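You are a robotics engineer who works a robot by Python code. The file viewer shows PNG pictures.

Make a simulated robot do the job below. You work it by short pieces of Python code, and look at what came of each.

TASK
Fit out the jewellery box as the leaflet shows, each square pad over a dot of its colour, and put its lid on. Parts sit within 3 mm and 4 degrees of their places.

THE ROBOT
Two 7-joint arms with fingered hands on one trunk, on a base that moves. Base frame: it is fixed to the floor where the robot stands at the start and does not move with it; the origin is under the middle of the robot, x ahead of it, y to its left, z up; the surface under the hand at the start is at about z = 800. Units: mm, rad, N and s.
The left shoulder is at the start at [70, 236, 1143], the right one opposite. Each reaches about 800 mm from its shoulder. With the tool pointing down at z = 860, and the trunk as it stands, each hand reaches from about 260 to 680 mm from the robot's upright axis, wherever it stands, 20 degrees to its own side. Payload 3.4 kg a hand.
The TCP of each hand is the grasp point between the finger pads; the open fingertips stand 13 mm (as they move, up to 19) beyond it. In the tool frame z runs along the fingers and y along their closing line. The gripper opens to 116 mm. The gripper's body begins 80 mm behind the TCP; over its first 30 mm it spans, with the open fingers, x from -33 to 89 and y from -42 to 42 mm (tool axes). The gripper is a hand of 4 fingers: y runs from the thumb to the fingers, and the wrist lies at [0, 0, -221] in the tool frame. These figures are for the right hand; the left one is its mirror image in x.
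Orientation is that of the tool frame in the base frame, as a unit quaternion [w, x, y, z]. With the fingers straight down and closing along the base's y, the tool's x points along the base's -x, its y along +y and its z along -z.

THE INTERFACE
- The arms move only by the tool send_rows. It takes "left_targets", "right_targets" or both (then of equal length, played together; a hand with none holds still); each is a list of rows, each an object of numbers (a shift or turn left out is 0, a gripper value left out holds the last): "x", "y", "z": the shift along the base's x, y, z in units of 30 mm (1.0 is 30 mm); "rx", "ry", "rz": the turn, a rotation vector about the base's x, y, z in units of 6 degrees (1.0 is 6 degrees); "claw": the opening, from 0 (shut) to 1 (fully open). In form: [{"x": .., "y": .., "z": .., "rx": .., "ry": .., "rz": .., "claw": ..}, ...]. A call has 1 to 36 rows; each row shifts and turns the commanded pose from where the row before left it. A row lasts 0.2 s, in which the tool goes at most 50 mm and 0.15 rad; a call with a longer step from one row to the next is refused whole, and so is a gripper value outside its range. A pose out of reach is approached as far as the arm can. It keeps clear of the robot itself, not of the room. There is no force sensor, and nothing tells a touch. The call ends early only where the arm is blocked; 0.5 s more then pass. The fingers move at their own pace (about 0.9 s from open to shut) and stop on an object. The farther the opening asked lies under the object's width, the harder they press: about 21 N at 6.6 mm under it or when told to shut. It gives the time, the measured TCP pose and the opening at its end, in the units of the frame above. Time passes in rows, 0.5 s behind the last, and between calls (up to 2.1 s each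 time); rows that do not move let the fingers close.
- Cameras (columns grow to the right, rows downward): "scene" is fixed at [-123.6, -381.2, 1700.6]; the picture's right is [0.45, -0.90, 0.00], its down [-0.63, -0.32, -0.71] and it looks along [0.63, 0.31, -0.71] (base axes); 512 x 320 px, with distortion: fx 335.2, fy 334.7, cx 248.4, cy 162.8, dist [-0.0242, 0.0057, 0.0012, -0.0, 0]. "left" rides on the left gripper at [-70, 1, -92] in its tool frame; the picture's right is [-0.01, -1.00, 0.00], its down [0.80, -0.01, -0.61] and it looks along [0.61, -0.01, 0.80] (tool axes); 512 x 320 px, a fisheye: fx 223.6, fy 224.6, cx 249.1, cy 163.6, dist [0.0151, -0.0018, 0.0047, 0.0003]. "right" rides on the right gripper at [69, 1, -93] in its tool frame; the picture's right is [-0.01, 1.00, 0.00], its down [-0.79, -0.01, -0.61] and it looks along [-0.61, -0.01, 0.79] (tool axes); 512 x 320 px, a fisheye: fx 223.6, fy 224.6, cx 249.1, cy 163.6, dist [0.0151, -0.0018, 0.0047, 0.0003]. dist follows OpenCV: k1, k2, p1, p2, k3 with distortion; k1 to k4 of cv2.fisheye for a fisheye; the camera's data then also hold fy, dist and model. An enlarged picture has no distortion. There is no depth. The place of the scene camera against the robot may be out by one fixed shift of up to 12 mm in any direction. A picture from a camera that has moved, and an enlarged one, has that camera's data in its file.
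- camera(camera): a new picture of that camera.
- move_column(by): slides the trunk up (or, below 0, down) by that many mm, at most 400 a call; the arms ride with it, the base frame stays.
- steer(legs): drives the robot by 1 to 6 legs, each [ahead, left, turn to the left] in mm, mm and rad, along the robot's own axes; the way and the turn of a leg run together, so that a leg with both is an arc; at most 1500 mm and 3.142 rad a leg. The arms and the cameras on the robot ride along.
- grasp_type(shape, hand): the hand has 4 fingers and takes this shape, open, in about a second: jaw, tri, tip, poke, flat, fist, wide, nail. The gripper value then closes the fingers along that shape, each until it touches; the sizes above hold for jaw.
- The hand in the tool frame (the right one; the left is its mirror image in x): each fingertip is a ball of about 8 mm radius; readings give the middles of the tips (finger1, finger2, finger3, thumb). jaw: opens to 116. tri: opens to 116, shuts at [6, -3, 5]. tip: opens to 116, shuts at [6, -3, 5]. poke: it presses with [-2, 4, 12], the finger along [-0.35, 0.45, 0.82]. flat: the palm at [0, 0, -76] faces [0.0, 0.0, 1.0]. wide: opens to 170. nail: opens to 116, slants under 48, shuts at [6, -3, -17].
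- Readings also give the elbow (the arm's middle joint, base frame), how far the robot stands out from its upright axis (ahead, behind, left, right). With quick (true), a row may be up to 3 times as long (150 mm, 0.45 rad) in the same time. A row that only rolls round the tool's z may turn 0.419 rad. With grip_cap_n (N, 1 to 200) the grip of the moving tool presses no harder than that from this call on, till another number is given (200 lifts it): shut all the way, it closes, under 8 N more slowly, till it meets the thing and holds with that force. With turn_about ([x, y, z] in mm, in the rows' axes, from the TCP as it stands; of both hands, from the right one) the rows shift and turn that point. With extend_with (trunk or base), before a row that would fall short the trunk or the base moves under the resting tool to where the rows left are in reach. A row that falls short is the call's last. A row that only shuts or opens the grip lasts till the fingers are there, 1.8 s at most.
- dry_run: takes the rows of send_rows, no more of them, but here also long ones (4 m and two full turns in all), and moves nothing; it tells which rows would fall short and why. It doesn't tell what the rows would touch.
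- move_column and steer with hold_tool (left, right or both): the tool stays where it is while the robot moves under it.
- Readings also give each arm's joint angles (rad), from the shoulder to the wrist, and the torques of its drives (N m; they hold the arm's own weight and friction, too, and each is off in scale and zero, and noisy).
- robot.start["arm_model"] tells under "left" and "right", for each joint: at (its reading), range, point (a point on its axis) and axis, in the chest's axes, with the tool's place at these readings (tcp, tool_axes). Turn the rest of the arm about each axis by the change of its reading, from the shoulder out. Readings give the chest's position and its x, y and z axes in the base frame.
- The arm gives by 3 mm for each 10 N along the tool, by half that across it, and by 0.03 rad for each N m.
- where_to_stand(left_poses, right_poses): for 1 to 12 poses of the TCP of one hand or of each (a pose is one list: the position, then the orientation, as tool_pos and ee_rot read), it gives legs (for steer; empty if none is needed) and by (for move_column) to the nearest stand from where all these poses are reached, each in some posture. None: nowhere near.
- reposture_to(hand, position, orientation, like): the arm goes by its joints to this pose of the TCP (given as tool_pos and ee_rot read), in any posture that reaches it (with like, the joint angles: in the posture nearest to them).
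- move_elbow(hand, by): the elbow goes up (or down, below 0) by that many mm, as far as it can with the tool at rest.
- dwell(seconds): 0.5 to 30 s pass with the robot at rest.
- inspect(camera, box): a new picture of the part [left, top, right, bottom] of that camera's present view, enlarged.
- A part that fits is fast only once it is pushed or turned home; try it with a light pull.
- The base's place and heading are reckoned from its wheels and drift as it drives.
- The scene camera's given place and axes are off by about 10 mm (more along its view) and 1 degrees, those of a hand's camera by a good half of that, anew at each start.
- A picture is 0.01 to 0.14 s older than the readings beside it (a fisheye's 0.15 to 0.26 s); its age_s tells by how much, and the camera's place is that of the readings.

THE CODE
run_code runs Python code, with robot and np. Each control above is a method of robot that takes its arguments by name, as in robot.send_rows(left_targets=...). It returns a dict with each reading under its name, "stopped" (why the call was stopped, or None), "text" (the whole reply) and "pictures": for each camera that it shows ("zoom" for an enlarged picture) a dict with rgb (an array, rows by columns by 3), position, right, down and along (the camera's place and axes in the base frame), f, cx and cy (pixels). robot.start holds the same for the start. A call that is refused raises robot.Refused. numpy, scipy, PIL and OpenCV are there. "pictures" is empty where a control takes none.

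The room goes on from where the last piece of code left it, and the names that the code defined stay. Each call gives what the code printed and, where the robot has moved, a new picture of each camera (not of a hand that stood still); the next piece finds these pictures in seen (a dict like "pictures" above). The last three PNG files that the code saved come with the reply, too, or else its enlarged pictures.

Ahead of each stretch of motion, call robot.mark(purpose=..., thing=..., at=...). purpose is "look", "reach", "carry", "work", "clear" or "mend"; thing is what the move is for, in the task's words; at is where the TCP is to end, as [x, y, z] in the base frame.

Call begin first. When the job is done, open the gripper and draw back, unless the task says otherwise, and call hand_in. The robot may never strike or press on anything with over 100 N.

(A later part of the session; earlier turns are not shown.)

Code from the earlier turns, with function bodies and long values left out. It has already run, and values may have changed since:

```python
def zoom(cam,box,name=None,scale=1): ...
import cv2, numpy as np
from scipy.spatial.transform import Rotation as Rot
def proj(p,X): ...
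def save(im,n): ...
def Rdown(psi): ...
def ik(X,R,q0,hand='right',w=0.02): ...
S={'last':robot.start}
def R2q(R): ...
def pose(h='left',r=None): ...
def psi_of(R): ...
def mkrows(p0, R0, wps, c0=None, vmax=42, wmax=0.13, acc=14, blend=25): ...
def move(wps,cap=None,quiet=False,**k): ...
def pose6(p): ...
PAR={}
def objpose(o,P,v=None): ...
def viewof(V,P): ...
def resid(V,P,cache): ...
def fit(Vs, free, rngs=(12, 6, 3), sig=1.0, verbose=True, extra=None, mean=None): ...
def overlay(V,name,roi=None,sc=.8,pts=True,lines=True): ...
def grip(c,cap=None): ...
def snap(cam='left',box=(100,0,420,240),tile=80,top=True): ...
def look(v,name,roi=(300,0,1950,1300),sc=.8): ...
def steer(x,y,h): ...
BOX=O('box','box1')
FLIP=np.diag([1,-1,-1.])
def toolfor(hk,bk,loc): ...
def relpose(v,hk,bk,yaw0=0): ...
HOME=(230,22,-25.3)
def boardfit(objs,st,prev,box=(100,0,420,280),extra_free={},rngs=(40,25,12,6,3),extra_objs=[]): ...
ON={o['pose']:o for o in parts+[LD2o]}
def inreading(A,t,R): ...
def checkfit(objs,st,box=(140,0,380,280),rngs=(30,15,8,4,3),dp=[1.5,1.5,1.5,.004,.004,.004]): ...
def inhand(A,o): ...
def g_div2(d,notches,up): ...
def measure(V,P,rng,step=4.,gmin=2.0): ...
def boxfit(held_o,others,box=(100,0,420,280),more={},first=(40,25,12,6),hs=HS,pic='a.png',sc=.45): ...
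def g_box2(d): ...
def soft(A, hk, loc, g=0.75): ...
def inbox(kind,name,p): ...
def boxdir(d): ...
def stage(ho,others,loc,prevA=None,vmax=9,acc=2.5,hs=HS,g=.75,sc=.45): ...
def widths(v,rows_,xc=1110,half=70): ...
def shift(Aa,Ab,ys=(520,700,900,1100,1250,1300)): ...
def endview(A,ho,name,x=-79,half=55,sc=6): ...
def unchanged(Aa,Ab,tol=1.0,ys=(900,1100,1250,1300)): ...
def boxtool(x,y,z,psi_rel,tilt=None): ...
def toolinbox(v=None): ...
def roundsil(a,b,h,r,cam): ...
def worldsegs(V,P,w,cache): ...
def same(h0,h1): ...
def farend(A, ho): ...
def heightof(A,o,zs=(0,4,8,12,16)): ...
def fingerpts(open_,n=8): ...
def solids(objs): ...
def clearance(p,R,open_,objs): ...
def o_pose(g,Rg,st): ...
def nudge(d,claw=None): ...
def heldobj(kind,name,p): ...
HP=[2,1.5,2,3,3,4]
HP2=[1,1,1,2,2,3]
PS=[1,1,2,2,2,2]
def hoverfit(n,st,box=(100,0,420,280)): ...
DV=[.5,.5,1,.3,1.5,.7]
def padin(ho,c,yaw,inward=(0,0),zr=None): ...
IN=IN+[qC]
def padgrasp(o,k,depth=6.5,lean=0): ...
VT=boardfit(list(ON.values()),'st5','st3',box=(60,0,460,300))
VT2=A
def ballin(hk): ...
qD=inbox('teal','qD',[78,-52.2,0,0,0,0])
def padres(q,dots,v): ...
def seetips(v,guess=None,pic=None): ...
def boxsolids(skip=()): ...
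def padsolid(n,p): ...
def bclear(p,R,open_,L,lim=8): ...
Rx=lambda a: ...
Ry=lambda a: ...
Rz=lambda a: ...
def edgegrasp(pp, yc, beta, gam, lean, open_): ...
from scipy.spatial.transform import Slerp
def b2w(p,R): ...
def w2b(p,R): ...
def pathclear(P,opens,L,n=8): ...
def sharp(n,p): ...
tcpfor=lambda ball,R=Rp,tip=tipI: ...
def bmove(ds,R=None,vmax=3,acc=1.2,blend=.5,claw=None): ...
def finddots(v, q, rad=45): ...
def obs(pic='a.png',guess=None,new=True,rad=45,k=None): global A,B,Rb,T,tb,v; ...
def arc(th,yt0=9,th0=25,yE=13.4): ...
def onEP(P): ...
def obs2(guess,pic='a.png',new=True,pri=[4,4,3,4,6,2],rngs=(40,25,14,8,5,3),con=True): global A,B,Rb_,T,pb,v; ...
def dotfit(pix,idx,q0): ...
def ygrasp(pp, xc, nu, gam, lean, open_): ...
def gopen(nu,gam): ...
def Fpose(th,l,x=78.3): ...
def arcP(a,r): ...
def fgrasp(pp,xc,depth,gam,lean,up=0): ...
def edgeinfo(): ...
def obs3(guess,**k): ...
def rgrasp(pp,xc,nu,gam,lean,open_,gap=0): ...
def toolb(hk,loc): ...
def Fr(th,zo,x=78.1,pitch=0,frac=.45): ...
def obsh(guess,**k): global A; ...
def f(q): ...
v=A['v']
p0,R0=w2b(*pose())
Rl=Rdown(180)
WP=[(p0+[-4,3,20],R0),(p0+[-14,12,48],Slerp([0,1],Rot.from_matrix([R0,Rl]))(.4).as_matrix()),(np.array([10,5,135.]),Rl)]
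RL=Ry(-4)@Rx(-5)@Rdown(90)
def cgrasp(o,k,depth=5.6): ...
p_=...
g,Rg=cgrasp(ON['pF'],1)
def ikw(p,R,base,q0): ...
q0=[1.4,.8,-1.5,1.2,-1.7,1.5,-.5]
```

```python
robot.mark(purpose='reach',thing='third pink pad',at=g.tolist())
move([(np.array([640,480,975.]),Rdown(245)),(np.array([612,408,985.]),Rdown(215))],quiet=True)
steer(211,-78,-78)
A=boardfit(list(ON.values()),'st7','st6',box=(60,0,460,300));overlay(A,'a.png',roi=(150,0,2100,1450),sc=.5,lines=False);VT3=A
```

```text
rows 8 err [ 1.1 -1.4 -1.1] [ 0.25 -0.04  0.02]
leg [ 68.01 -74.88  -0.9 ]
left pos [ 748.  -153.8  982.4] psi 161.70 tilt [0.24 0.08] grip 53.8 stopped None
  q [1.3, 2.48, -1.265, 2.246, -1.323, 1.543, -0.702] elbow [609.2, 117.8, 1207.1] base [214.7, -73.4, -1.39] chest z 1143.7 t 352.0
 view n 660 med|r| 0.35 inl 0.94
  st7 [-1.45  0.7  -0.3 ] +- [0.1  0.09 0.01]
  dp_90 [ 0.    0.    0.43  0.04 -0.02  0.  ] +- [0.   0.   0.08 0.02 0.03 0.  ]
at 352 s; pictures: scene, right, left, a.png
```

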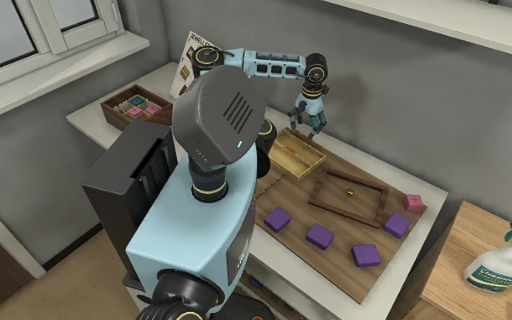

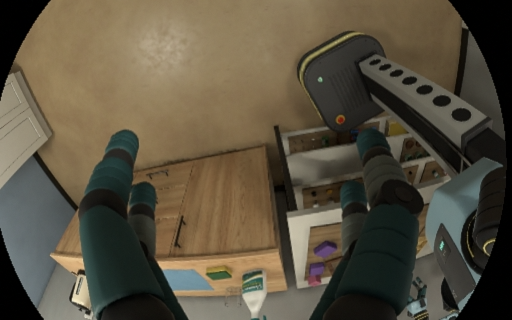

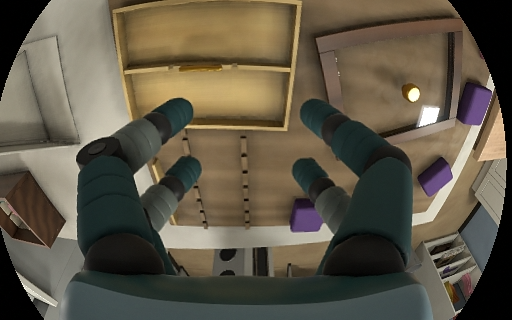

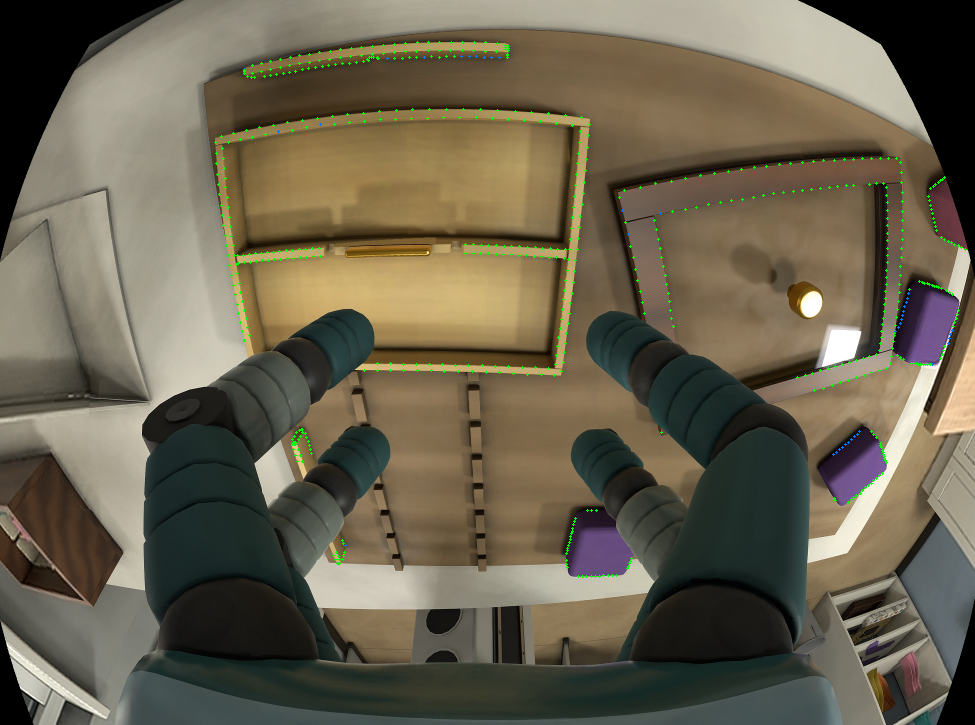

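```python
g,Rg=o_pose(*cgrasp(ON['pF'],1),'st7')
move([(g+[4,45,75],Rg),(g+[0,0,35],Rg,55/116)],quiet=True)
A=checkfit([o if k!='pF' else dict(o,occ=True) for k,o in ON.items()],'st7',box=(100,0,420,280),rngs=(40,25,12,6,3));A['objs']=list(ON.values())
fit([A],{'pF':[5,5,0,10]},rngs=(60,40,25,14,8,5,3))
fit([A],{'pF':[2,2,0,3],A['dp']:[1,1,1.5,.004,.004,.004]},rngs=(8,5,3));print(inhand(A,ON['pF']))
overlay(A,'a.png',lines=False,sc=.6);VL2=A
```

```text
rows 13 err [ 2.69 -2.57  1.03] [ 0.1   0.15 -0.27]
 view n 89 med|r| 0.28 inl 1.00
  dp_92 [-1.55  1.61  0.09  0.04 -0.21  0.01] +- [0.31 0.21 0.41 0.16 0.11 0.09]
 view n 165 med|r| 0.35 inl 0.98
  pF [ 728.58 -552.55  805.3   -67.25] +- [0.04 0.05 0.   0.17]
 view n 165 med|r| 0.33 inl 0.98
  pF [ 728.6  -552.54  805.3   -67.26] +- [0.2  0.14 0.   0.18]
  dp_92 [-1.51  1.59  0.24  0.01 -0.21  0.02] +- [0.27 0.19 0.18 0.09 0.09 0.07]
[  26.64    5.91  -75.74 -179.86   -4.09    4.93]
at 356 s; pictures: scene, left, a.png
```

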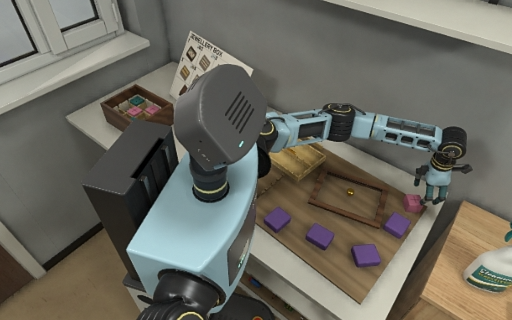

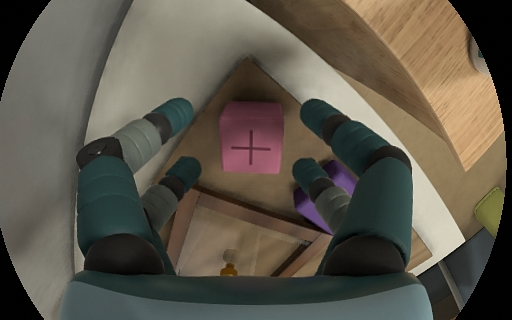

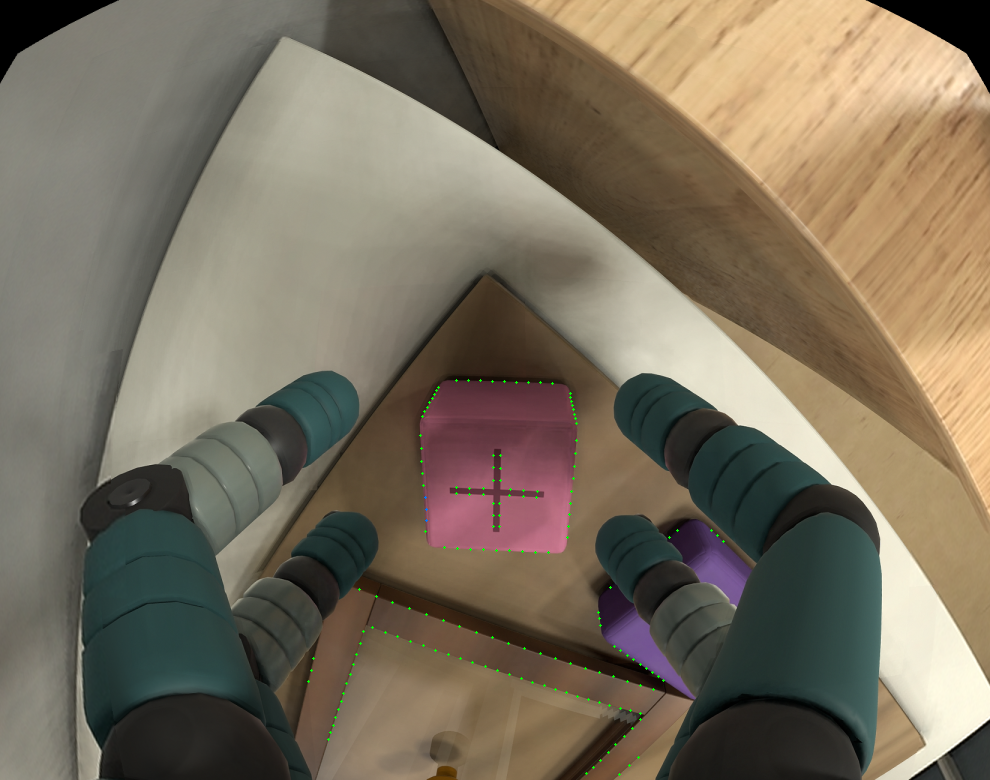

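```python
g,Rg=inreading(A,*cgrasp(ON['pF'],1));g[2]-=1.3
move([(g+[0,0,20],Rg),(g,Rg)],vmax=12,acc=4,blend=6,quiet=True)
A=hoverfit('pF','st7');overlay(A,'a.png',lines=False,sc=.5)
h=inhand(A,ON['pF']);t,R=pose6(h);print('balls in pad',[R.T@(np.array([18.8,s_*35.6,-4.7])-t) for s_ in (-1,1)])
```

```text
rows 6 err [-1.32  2.3   0.26] [ 0.2  -0.12  0.03]
 view n 56 med|r| 0.14 inl 1.00
  dp_93 [ 0.21  0.56  1.9  -0.09 -0.05 -0.1 ] +- [0.42 0.24 0.42 0.17 0.16 0.15]
 view n 132 med|r| 0.26 inl 0.99
  pF [ 728.95 -553.05  805.3   -67.38] +- [0.26 0.18 0.   0.16]
  dp_93 [ 0.34  0.5   1.53  0.06  0.12 -0.08] +- [0.31 0.21 0.12 0.09 0.12 0.12]
in hand [ 20.13   3.16 -40.33 179.97  -3.91   4.68]
balls in pad [array([-1.61, 36.24, 38.18]), array([ -1.56, -34.79,  33.33])]
at 357 s; pictures: scene, left, a.png
```

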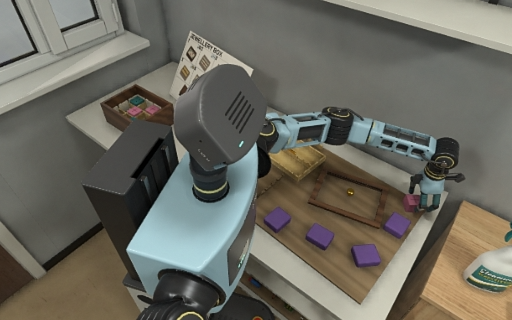

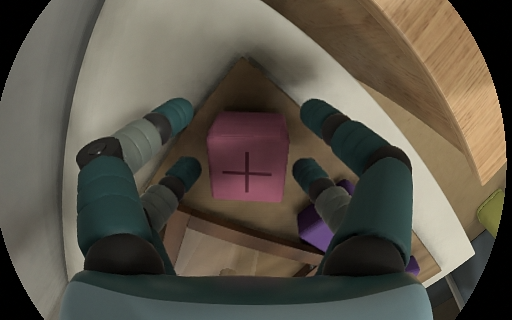

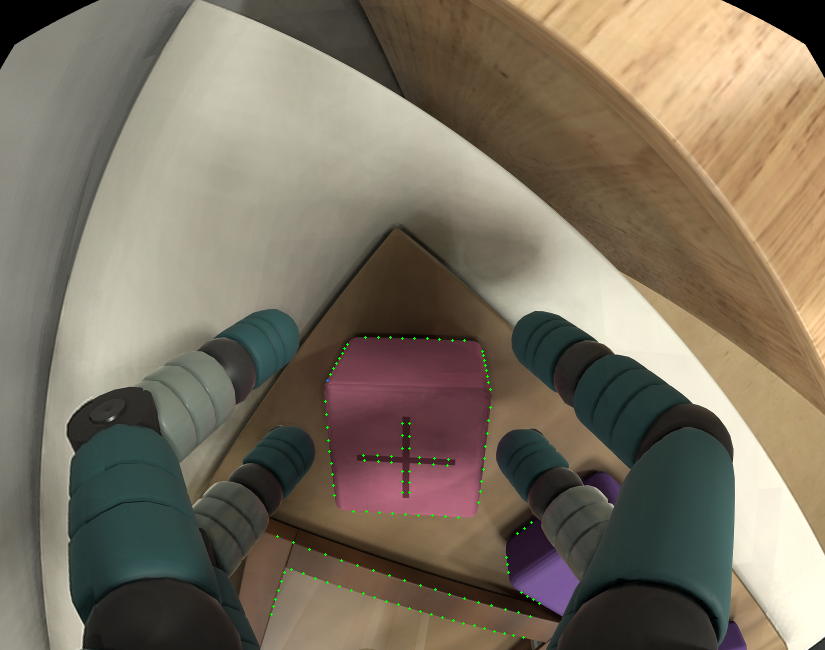

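```python
grip(39/116,cap=12)
del ON['pF']
t,R=pose6(h);R0_=(RL@FLIP).T;R=max([R@Rz(90*k) for k in range(4)],key=lambda M:np.trace(M.T@R0_));e=Rot.from_matrix(R).as_euler('ZYX',degrees=True)
hF=heldobj('pink','hF',np.r_[t-[0,.7,0],e[0],e[2],e[1]]);print(PAR['hF'])
v=snap();A=dict(v=v,objs=[hF]);fit([A],{'hF':HP},rngs=(20,12,7,4))
p,R=pose()
tg=toolfor('hF','box1',[66,44,104,0,0,-23])
robot.mark(purpose='carry',thing='third pink pad',at=toolfor('hF','box1',[80,52.2,32,0,0,-23])[0].tolist())
move([(p+[0,0,70],R),(np.array([500,-385,975.]),Rdown(118))],quiet=True)
steer(*HOME)
move([(np.array([665,280,988.]),Rdown(168)),(tg[0]+[5,-20,22],tg[1]),tg],quiet=True)
print(S['last']['left_joint angles'],pose()[0])
A=boxfit(hF,IN,hs=HP,sc=.55);print(relpose(A['v'],'hF','box1',0))
```

```text
grip 39.6 [[-18.6, 26.2, 4.7], [19.2, 30.1, 4.9], [19.1, -29.0, 4.7], [-19.7, -27.0, 4.3]] [ 739.8 -568.6  850.4]
[ 20.13   2.46 -40.33 -89.72   4.69   3.89]
 view n 72 med|r| 0.27 inl 0.89
  hF [ 19.79   2.32 -38.98 -89.86   4.33   3.25] +- [0.11 0.17 0.14 0.18 0.17 0.26]
rows 11 err [ 0.4 -0.6  0.2] [-0.18 -0.29  0.25]
leg [-69.06  72.8    0.95]
left pos [644.4  79.2 973.7] psi 173.12 tilt [0.24 0.1 ] grip 39.3 stopped None
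  q [1.234, 1.169, -1.019, 2.302, -1.511, 1.838, -0.152] elbow [605.3, 369.6, 1116.7] base [223.8, 22.1, -0.44] chest z 1142.6 t 373.4
rows 15 err [ 0.48 -3.14 -0.57] [ 0.23  0.02 -0.22]
[1.206, 2.389, -1.445, 1.936, -1.826, 1.215, -1.663] [656.5 589.6 953.9]
 view n 1128 med|r| 0.43 inl 0.87
  box1 [677.49 535.67 811.72  79.39   0.19  -0.06] +- [0.02 0.02 0.03 0.01 0.04 0.03]
  hF [ 19.34   1.72 -39.07 -89.87   4.65   2.37] +- [0.1  0.12 0.13 0.17 0.17 0.17]
[ 65.59  47.29 104.98   0.08   0.19 -23.87]
at 378 s; pictures: scene, right, left, a.png
```

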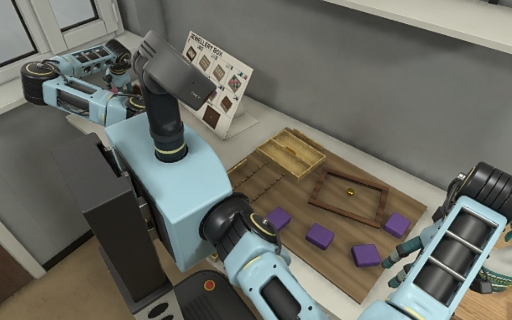

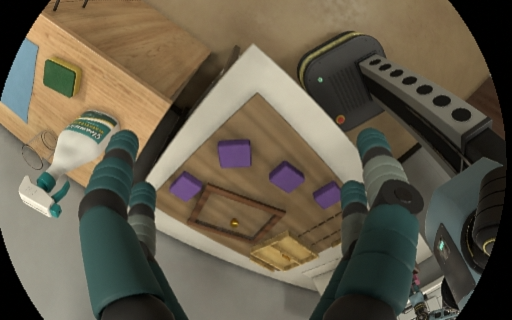

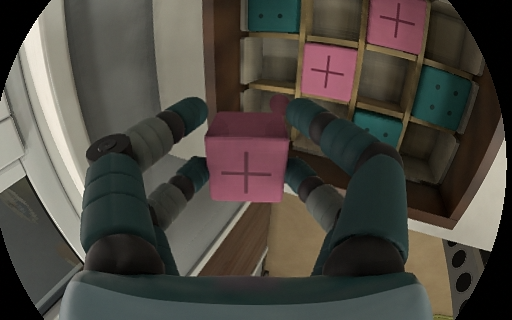

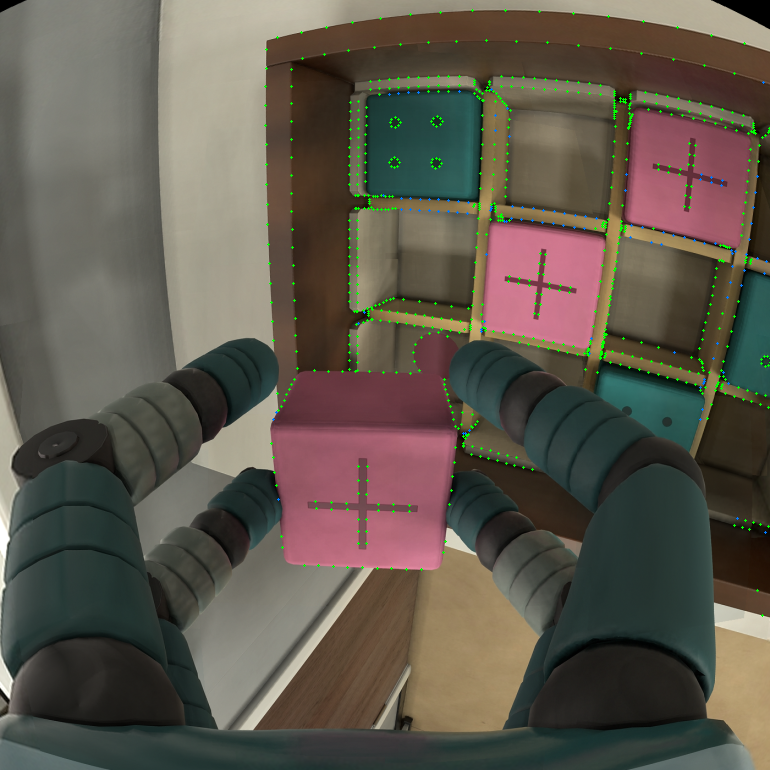

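```python
def Fx(th,zo,y=52.2,frac=.45):
    s,c=np.sin(np.radians(-th)),np.cos(np.radians(th));zi=zo-39.4*s;xo_max=98.5;xi_min=54.3+(3+(30-zi)*s)/c;slack=xo_max-39.4*c-xi_min;xo=xo_max-frac*slack
    return np.array([xo-19.7*c+3*s,y,zo-19.7*s-3*c,0,0,th]),slack
FP,sl=Fx(-23.5,42.5);print(FP,sl);p_,R_=toolb('hF',FP);print(bclear(p_,R_,[38,45.4],boxsolids()),bclear(p_,R_,51,boxsolids()))
move([toolfor('hF','box1',[73,49,85,0,0,-23.5]),toolfor('hF','box1',[77,50.3,58,0,0,-23.5]),toolfor('hF','box1',FP+[-1,-.7,9.5,0,0,0])],vmax=12,acc=3,blend=5,quiet=True)
def seeF():
    global A
    A=boxfit(hF,IN,hs=HP2,sc=.55);r=relpose(A['v'],'hF','box1',0);t,R=pose6(r);print('REL',r,'inner',t+R@[-19.7,0,3],'outer',t+R@[19.7,0,3]);return r
r=seeF()
```

```text
[ 80.1   52.2   31.89   0.     0.   -23.5 ] 3.4004518749536885
{('near+', 'box'): (6.8, 2), ('far+', 'box'): (2.5, 2), ('near-', 'qB'): (5.7, 0)} {('near+', 'box'): (1.8, 1), ('far+', 'box'): (0.4, 2), ('near-', 'qB'): (2.8, 0)}
rows 9 err [-0.34  0.33 -0.09] [-0.22 -0.19  0.17]
 view n 833 med|r| 0.55 inl 0.86
  box1 [677.19 535.18 810.95  79.35  -0.04   0.06] +- [0.02 0.02 0.03 0.01 0.04 0.03]
  hF [ 19.29   1.68 -39.02 -89.9    4.67   2.21] +- [0.11 0.11 0.13 0.17 0.18 0.17]
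REL [ 79.62  51.44  42.38   0.19   0.03 -23.59] inner [60.36 51.38 37.25] outer [96.47 51.49 53.02]
at 380 s; pictures: scene, left, a.png
```

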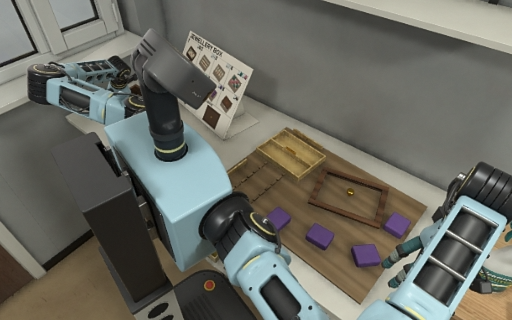

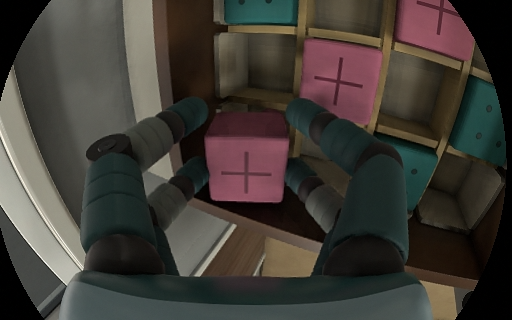

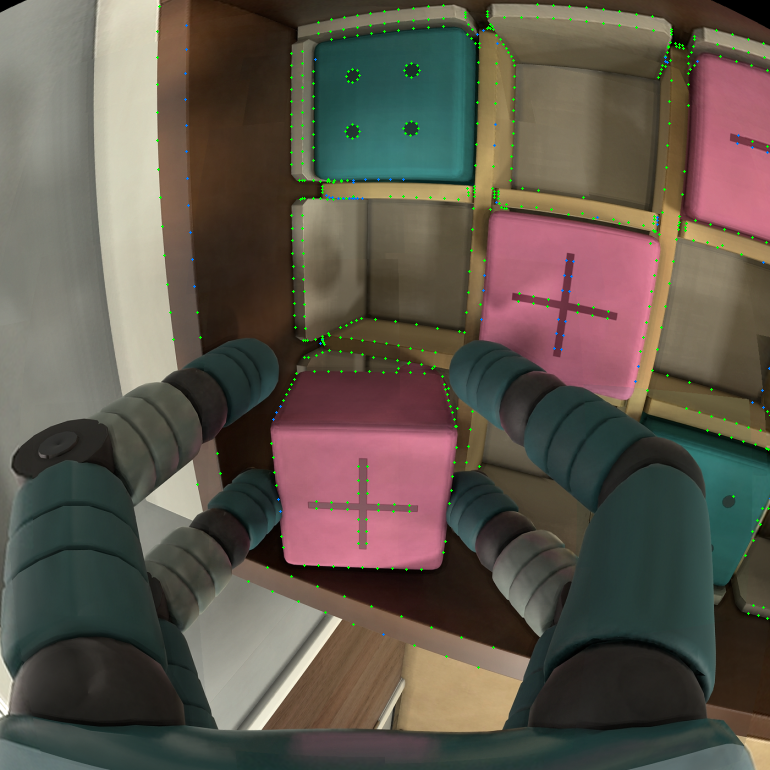

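```python
bmove([[.1,.6,-3.5],[.1,.65,-10.3]],vmax=2.5,acc=1,blend=.5)
r=seeF()
```

```text
rows 6 err [-0.38  2.48  1.8 ] [0. 0. 0.]
 view n 762 med|r| 0.56 inl 0.87
  box1 [677.39 537.06 811.97  79.39  -0.06   0.08] +- [0.02 0.02 0.02 0.01 0.03 0.02]
  hF [ 18.87   1.62 -39.1  -89.94   3.94   2.18] +- [0.11 0.11 0.13 0.16 0.18 0.17]
REL [ 80.31  52.28  32.89   0.1   -0.66 -23.65] inner [61.06 52.28 27.74] outer [97.15 52.35 43.54]
at 381 s; pictures: scene, left, a.png
```

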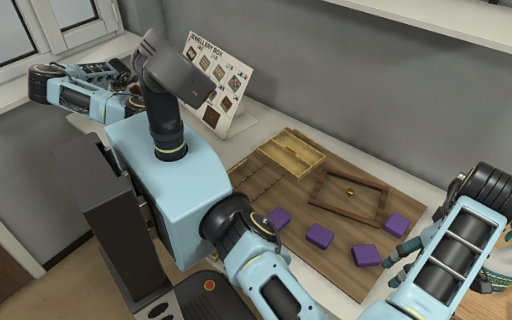

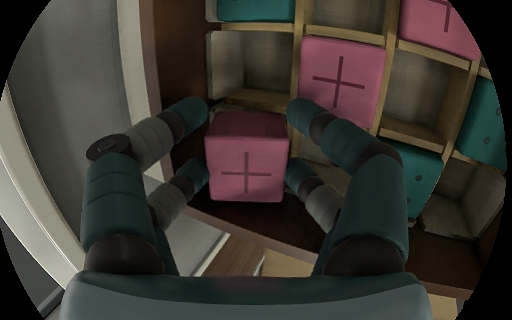

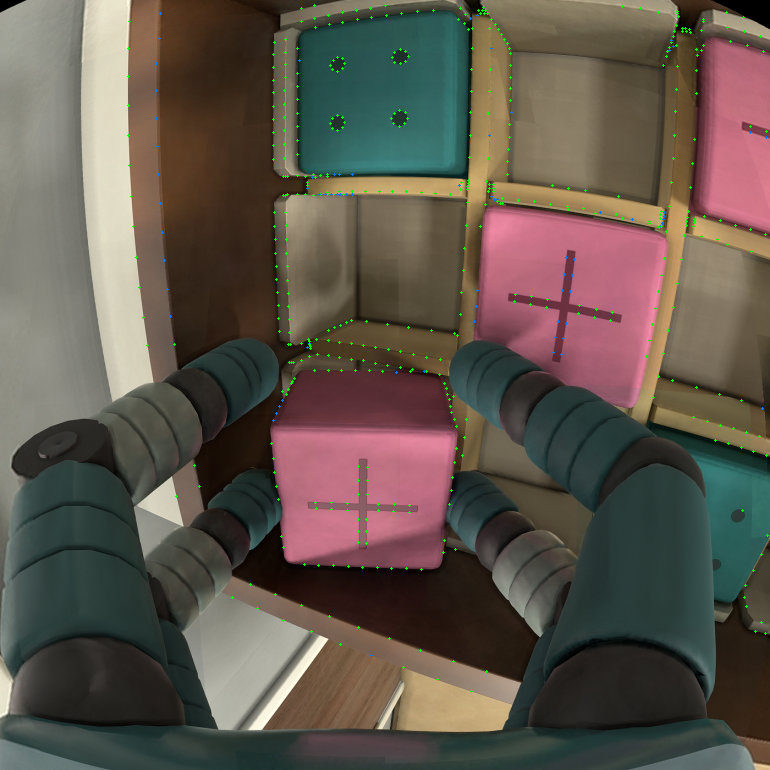

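```python
robot.mark(purpose='work',thing='third pink pad',at=pose()[0].tolist())
grip(51/116)
S['last']=robot.dwell(seconds=.6);print(S['last']['left_fingertips'])
qF=inbox('pink','qF',[79.8,52.2,19,0,0,-11])
A=boxfit(None,IN+[dict(qF,occ=True)],pic=None);v=A['v']
Aq=dict(v=v,objs=[dict(BOX,occ=True)]+[dict(o,occ=True) for o in IN]+[qF]);fit([Aq],{'qF':[2,1,6,1,1.5,6]},rngs=(40,25,14,8,5,3))
overlay(dict(v=v,objs=[BOX]+IN+[qF]),'a.png',roi=(650,400,1550,1300),sc=.9)
pb,Rb_=w2b(v['tp'],v['tR']);print([pb+Rb_@[18.7,y_,4.6] for y_ in (-33.6,-25.6,25.6)])
```

```text
grip 48.2 [[-18.6, 32.4, 5.0], [19.0, 28.0, 4.3], [19.1, -28.0, 3.6], [-19.4, -32.6, 4.9]] [653.2 607.  882.1]
[[-18.6, 32.4, 5.0], [19.9, 28.0, 4.2], [19.3, -29.4, 4.0], [-19.4, -32.6, 4.9]]
 view n 709 med|r| 0.61 inl 0.86
  box1 [677.42 536.81 812.79  79.39  -0.03   0.1 ] +- [0.02 0.02 0.02 0.01 0.03 0.02]
 view n 19 med|r| 0.75 inl 0.74
  qF [ 80.5   50.96  25.68  -0.22  -1.04 -16.33] +- [0.56 0.25 0.42 0.43 0.94 0.56]
[array([36.76, 54.85, 49.19]), array([43.96, 54.88, 52.68]), array([90.05, 55.07, 74.99])]
at 383 s; pictures: scene, left, a.png
```

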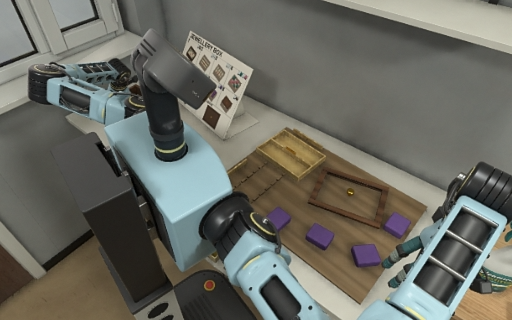

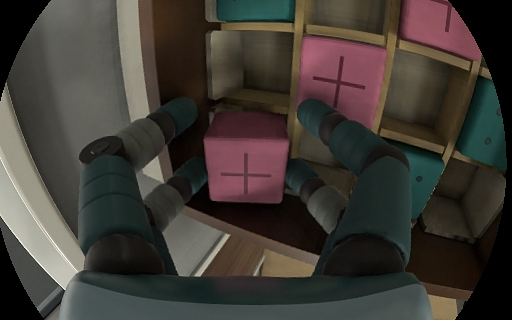

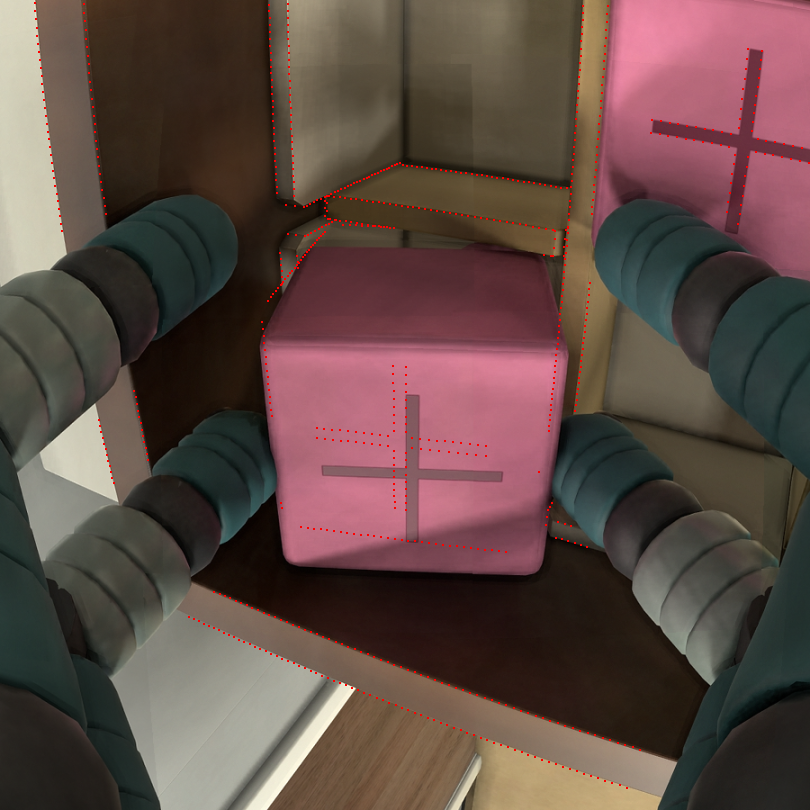

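```python
S['last']=robot.dwell(seconds=.5);print(S['last']['left_fingertips'],S['last']['left_grip_width'])
zoom('left',(130,40,370,230),'a.png',1.5);
```

```text
[[-18.6, 32.4, 5.0], [19.9, 28.0, 4.2], [19.2, -30.1, 4.0], [-19.4, -32.6, 4.9]] 48.0
at 384 s; pictures: scene, a.png
```

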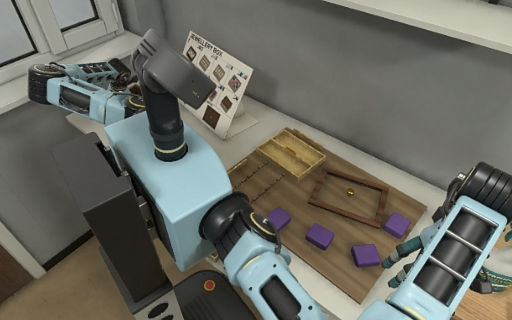

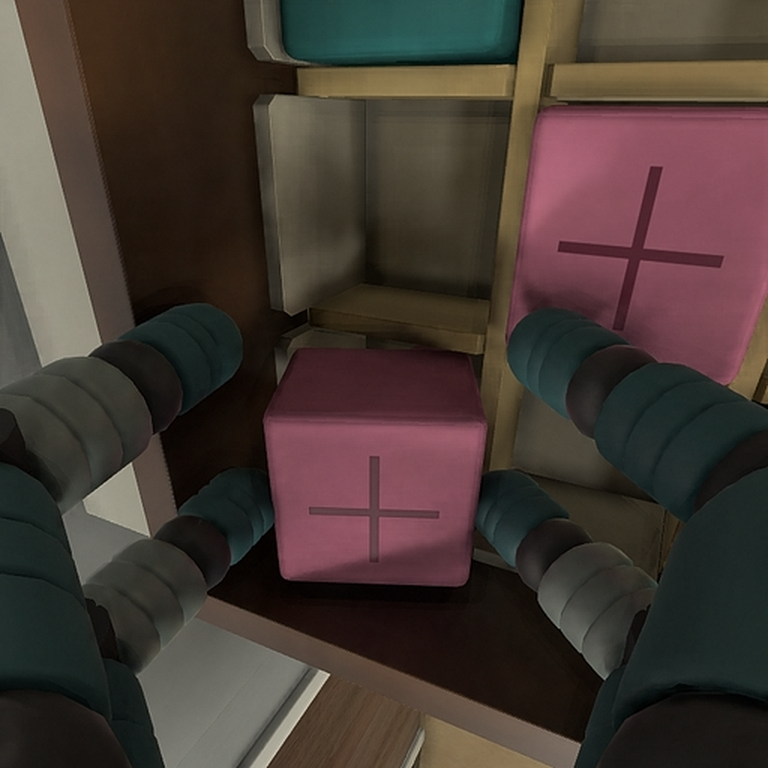

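```python
bmove([[-1.2,0,0]],vmax=1.2,acc=1.2,claw=57/116)
S['last']=robot.dwell(seconds=1.0);print(S['last']['left_fingertips'],S['last']['left_grip_width'])
def seeq(guess):
    global A,v,pb,Rb_
    PAR['qF']=np.array(guess,float);A=boxfit(None,IN+[dict(qF,occ=True)],pic=None);v=A['v']
    Aq=dict(v=v,objs=[dict(BOX,occ=True)]+[dict(o,occ=True) for o in IN]+[qF]);fit([Aq],{'qF':[2,1,6,1,1.5,6]},rngs=(40,25,14,8,5,3))
    overlay(dict(v=v,objs=[BOX]+IN+[qF]),'a.png',roi=(650,400,1550,1300),sc=.9);pb,Rb_=w2b(v['tp'],v['tR'])
seeq([79.8,52.2,19,0,0,-11])
```

```text
rows 1 err [-0.38 -0.42  0.7 ] [ 0.11 -0.01  0.01]
[[-19.4, 36.1, 5.4], [18.8, 36.1, 3.9], [19.5, -35.4, 3.9], [-19.0, -35.8, 4.7]] 55.8
 view n 720 med|r| 0.61 inl 0.85
  box1 [677.7  536.51 814.1   79.37   0.02   0.08] +- [0.02 0.02 0.02 0.01 0.03 0.02]
 view n 37 med|r| 0.37 inl 0.86
  qF [80.44 52.29  8.72  0.22  1.6  -8.79] +- [0.31 0.28 0.26 0.23 0.44 0.37]
at 386 s; pictures: scene, left, a.png
```

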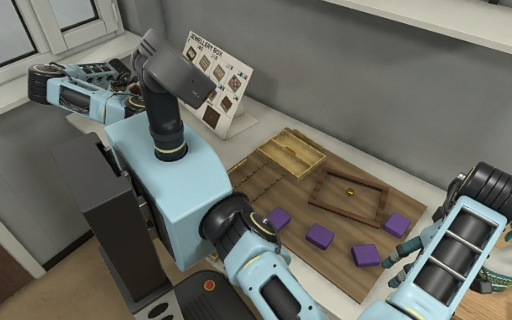

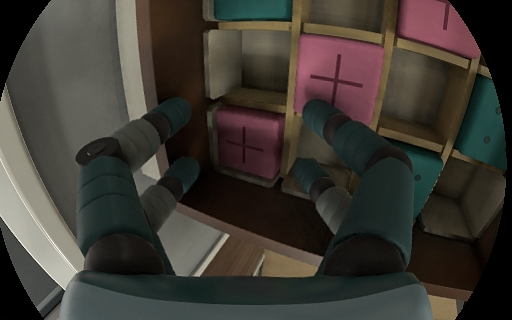

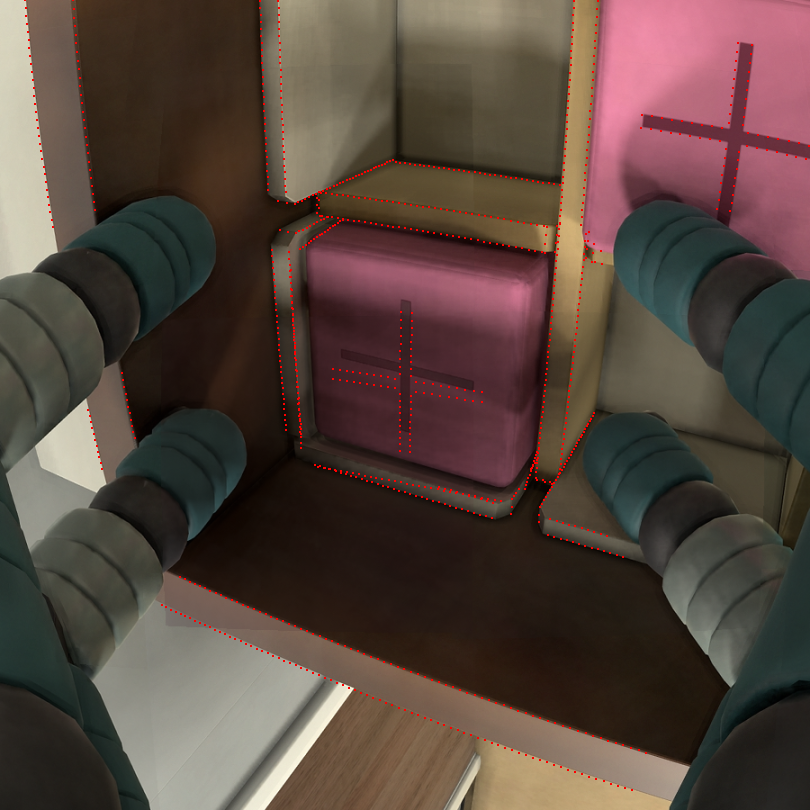

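```python
p0,R0=pb,Rb_;Rl=Rdown(110)
WP=[(p0+[-6,-1,20],R0),(p0+[-16,-8,48],Slerp([0,1],Rot.from_matrix([R0,Rl]))(.35).as_matrix()),(np.array([0,15,140.]),Rl)]
print(pathclear([(p0,R0)]+WP,[57]*4,boxsolids()))
robot.mark(purpose='clear',thing='third pink pad',at=b2w(*WP[-1])[0].tolist())
move([b2w(*w_) for w_ in WP],vmax=20,acc=5,wmax=.12,blend=6,quiet=True)
PAR['qF']=np.array([78,52.2,0,0,0,0.])
A=boxfit(None,IN+[qF],more={k_:PS for k_ in ('qA','qB','qC','qD','qE','qF')},sc=.55)
```

```text
{('near+', 'box'): (0.2, 0), ('far+', 'box'): (-1.0, 0), ('far-', 'box'): (7.8, 13), ('near-', 'qB'): (1.1, 0)}
rows 9 err [ 1.56 -2.26 -1.31] [-0.04 -0.04  0.03]
 view n 1174 med|r| 0.35 inl 0.87
  box1 [677.26 535.49 812.89  79.5   -0.05   0.27] +- [0.03 0.02 0.04 0.01 0.04 0.04]
  qA [-26.08  51.96   0.52  -0.05  -0.6   -0.35] +- [0.32 0.45 0.51 0.26 0.44 0.42]
  qB [24.97  0.78  0.32 -0.02 -0.    0.08] +- [0.2  0.23 0.43 0.24 0.4  0.31]
  qC [-77.52  -0.04   0.68  -0.74  -0.04  -0.08] +- [0.61 0.51 0.73 0.48 0.72 0.62]
  qD [ 77.76 -52.02   0.58   0.49  -0.09   0.14] +- [0.28 0.23 0.37 0.23 0.36 0.42]
  qE [-26.21 -51.52  -0.17   0.09   0.62  -0.21] +- [0.26 0.23 0.4  0.24 0.35 0.43]
  qF [78.38 52.26  1.72 -0.09  0.5  -0.9 ] +- [0.73 0.66 1.1  0.79 1.18 0.81]
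at 388 s; pictures: scene, left, a.png
```

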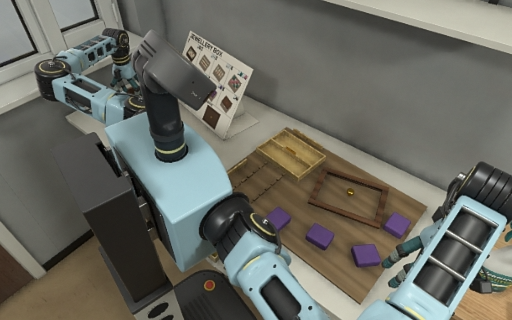

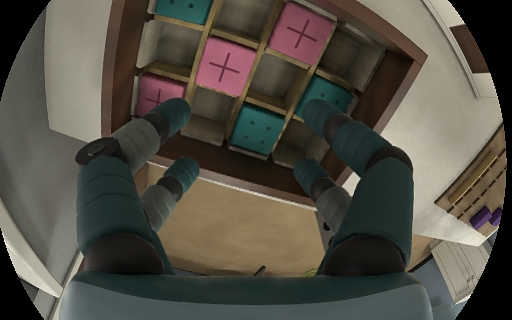

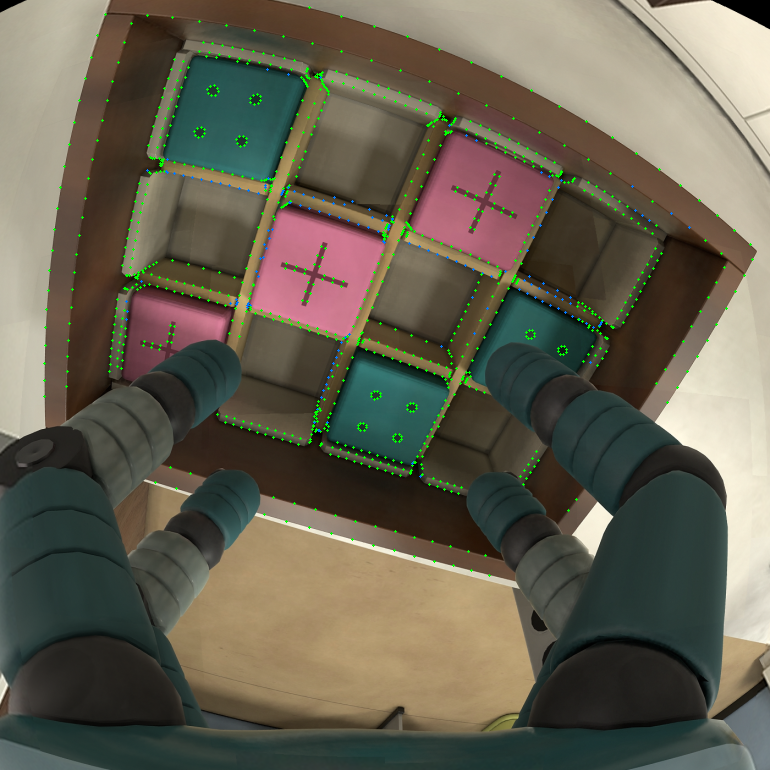

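```python
PAR['qF']=np.array([78,52.2,0,0,0,0.]);IN.append(qF)
for k_ in ('qA','qB','qC','qD','qE'): PAR[k_][2]=0;PAR[k_][4:]=0
keep=[o for o in ON.values()]
for V in (VT,VT2):
    V['objs']=keep;best=None
    for s0 in ([-1,1,-.2],[-3,4,0],[2,4,0],[0,-3,0],[-3,-2,0]):
        PAR[V['stand']]=np.array(s0,float);PAR[V['dp']]=np.zeros(6);fit([V],{V['stand']:[6,6,1]},rngs=(16,10,6,3),verbose=False);r=resid(V,PAR,{});sc_=np.sum(np.abs(r)<1)
        if best is None or sc_>best[0]: best=(sc_,PAR[V['stand']].copy())
    PAR[V['stand']]=best[1];fit([V],{V['stand']:[6,6,1],V['dp']:[0,0,1,.003,.003,0]},rngs=(5,3))
VT3['objs']=keep
def objcrop(V,o,c,half,sc,lines=()):
    w=viewof(V,PAR);t,R=objpose(o,PAR);u=proj(w,t+R@np.array(c,float))[0].astype(int);x0,y0=u[0]-half[0],u[1]-half[1]
    im=cv2.resize(w['rgb'][y0:y0+2*half[1],x0:x0+2*half[0]],None,fx=sc,fy=sc,interpolation=cv2.INTER_CUBIC)
    for X in lines:
        for q in (proj(w,np.array(X,float)@R.T+t)-[x0,y0]+.5)*sc-.5: cv2.circle(im,(int(q[0]),int(q[1])),1,(255,0,0),-1)
    return im,(x0,y0)
ims=[objcrop(V,ON['tray1'],[0,0,25],(170,130),3) for V in (VT,VT2,VT3)];print([i[1] for i in ims])
for n,i in zip('abc',ims): save(i[0],n+'.png')
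for V in (VT,VT2,VT3): t,R=objpose(ON['tray1'],PAR);print(R.T@(viewof(V,PAR)['position']-t))
```

```text
view n 514 med|r| 0.36 inl 0.96
  st5 [ 0.06  2.02 -0.  ] +- [0.12 0.11 0.01]
  dp_78 [ 0.    0.    0.86  0.09 -0.09  0.  ] +- [0.   0.   0.13 0.03 0.03 0.  ]
 view n 492 med|r| 0.30 inl 0.95
  st6 [-0.08  0.27 -0.45] +- [0.12 0.16 0.01]
  dp_84 [ 0.    0.    0.28  0.14 -0.07  0.  ] +- [0.   0.   0.11 0.05 0.03 0.  ]
[(np.int64(1119), np.int64(426)), (np.int64(1017), np.int64(397)), (np.int64(758), np.int64(368))]
[ 78.47 -33.61 271.75]
[ 60.59 -27.95 273.86]
[-51.6  -55.31 271.11]
at 388 s; pictures: a.png, b.png, c.png
```

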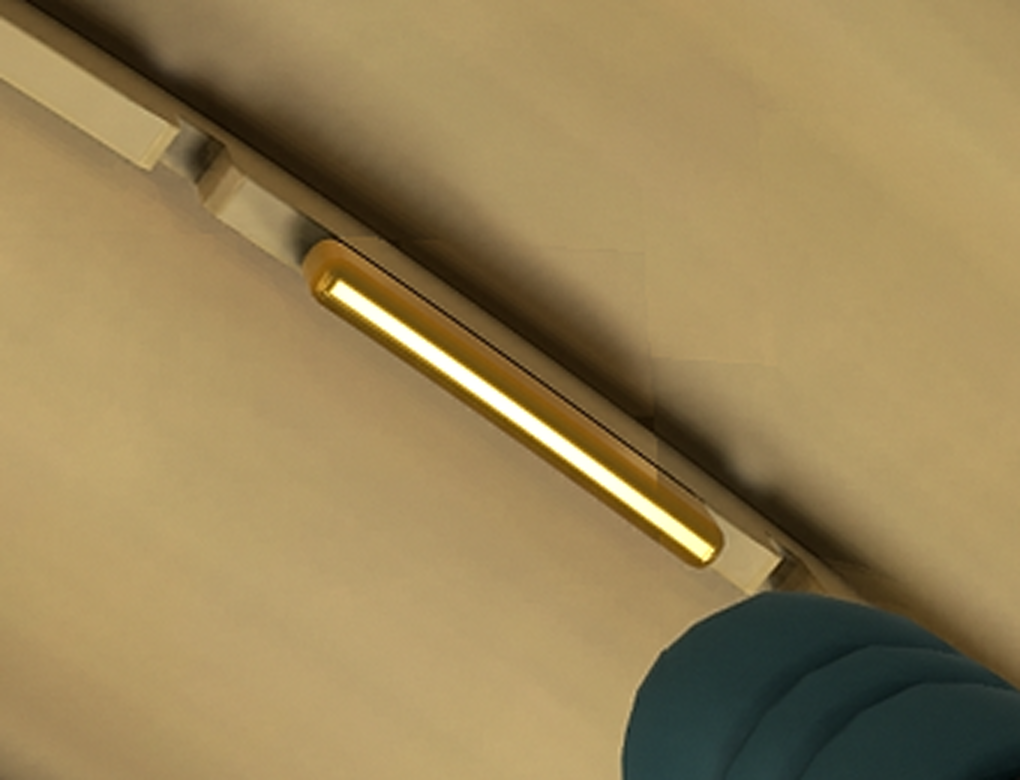

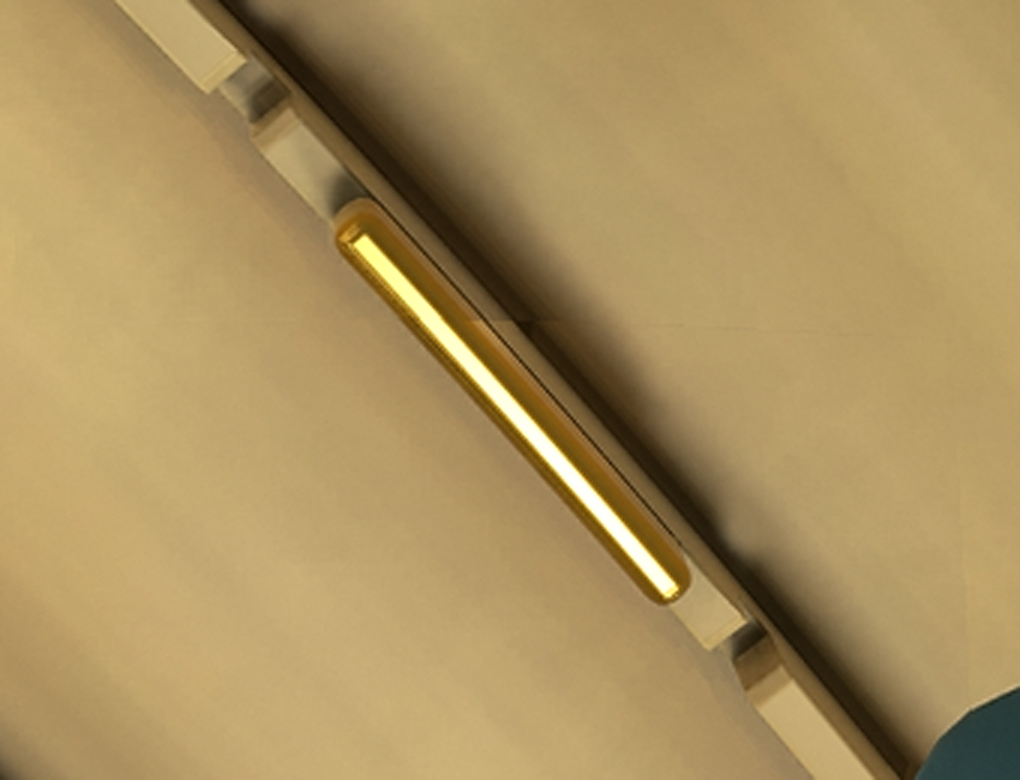

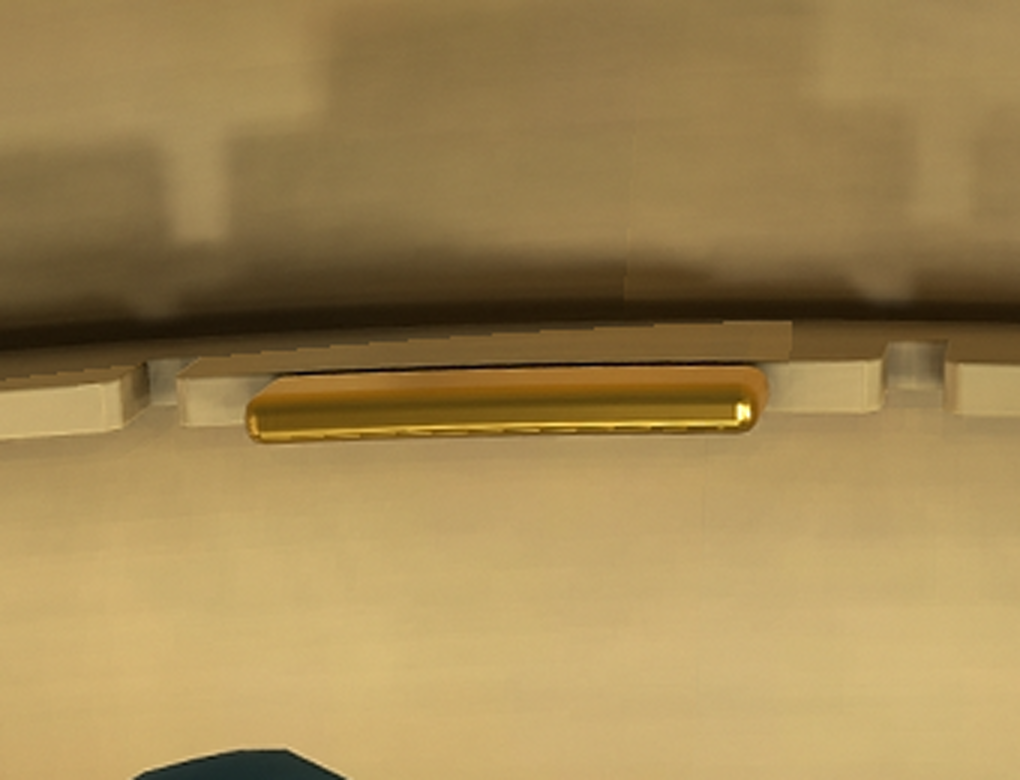

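```python
ims=[objcrop(V,ON['tray1'],[0,0,25],(170,130),3)[0] for V in (VT,VT2,VT3)]
for i,im in enumerate(ims): save(im,'t%d.png'%i)
print(pose(),S['last']['robot x, y, heading'])
```

```text
(array([664.6, 537.2, 952.8]), array([[-0.99, -0.16,  0.  ],
       [-0.16,  0.99, -0.  ],
       [ 0.  , -0.  , -1.  ]])) [223.8, 22.0, -0.44]
at 388 s; pictures: t0.png, t1.png, t2.png
```

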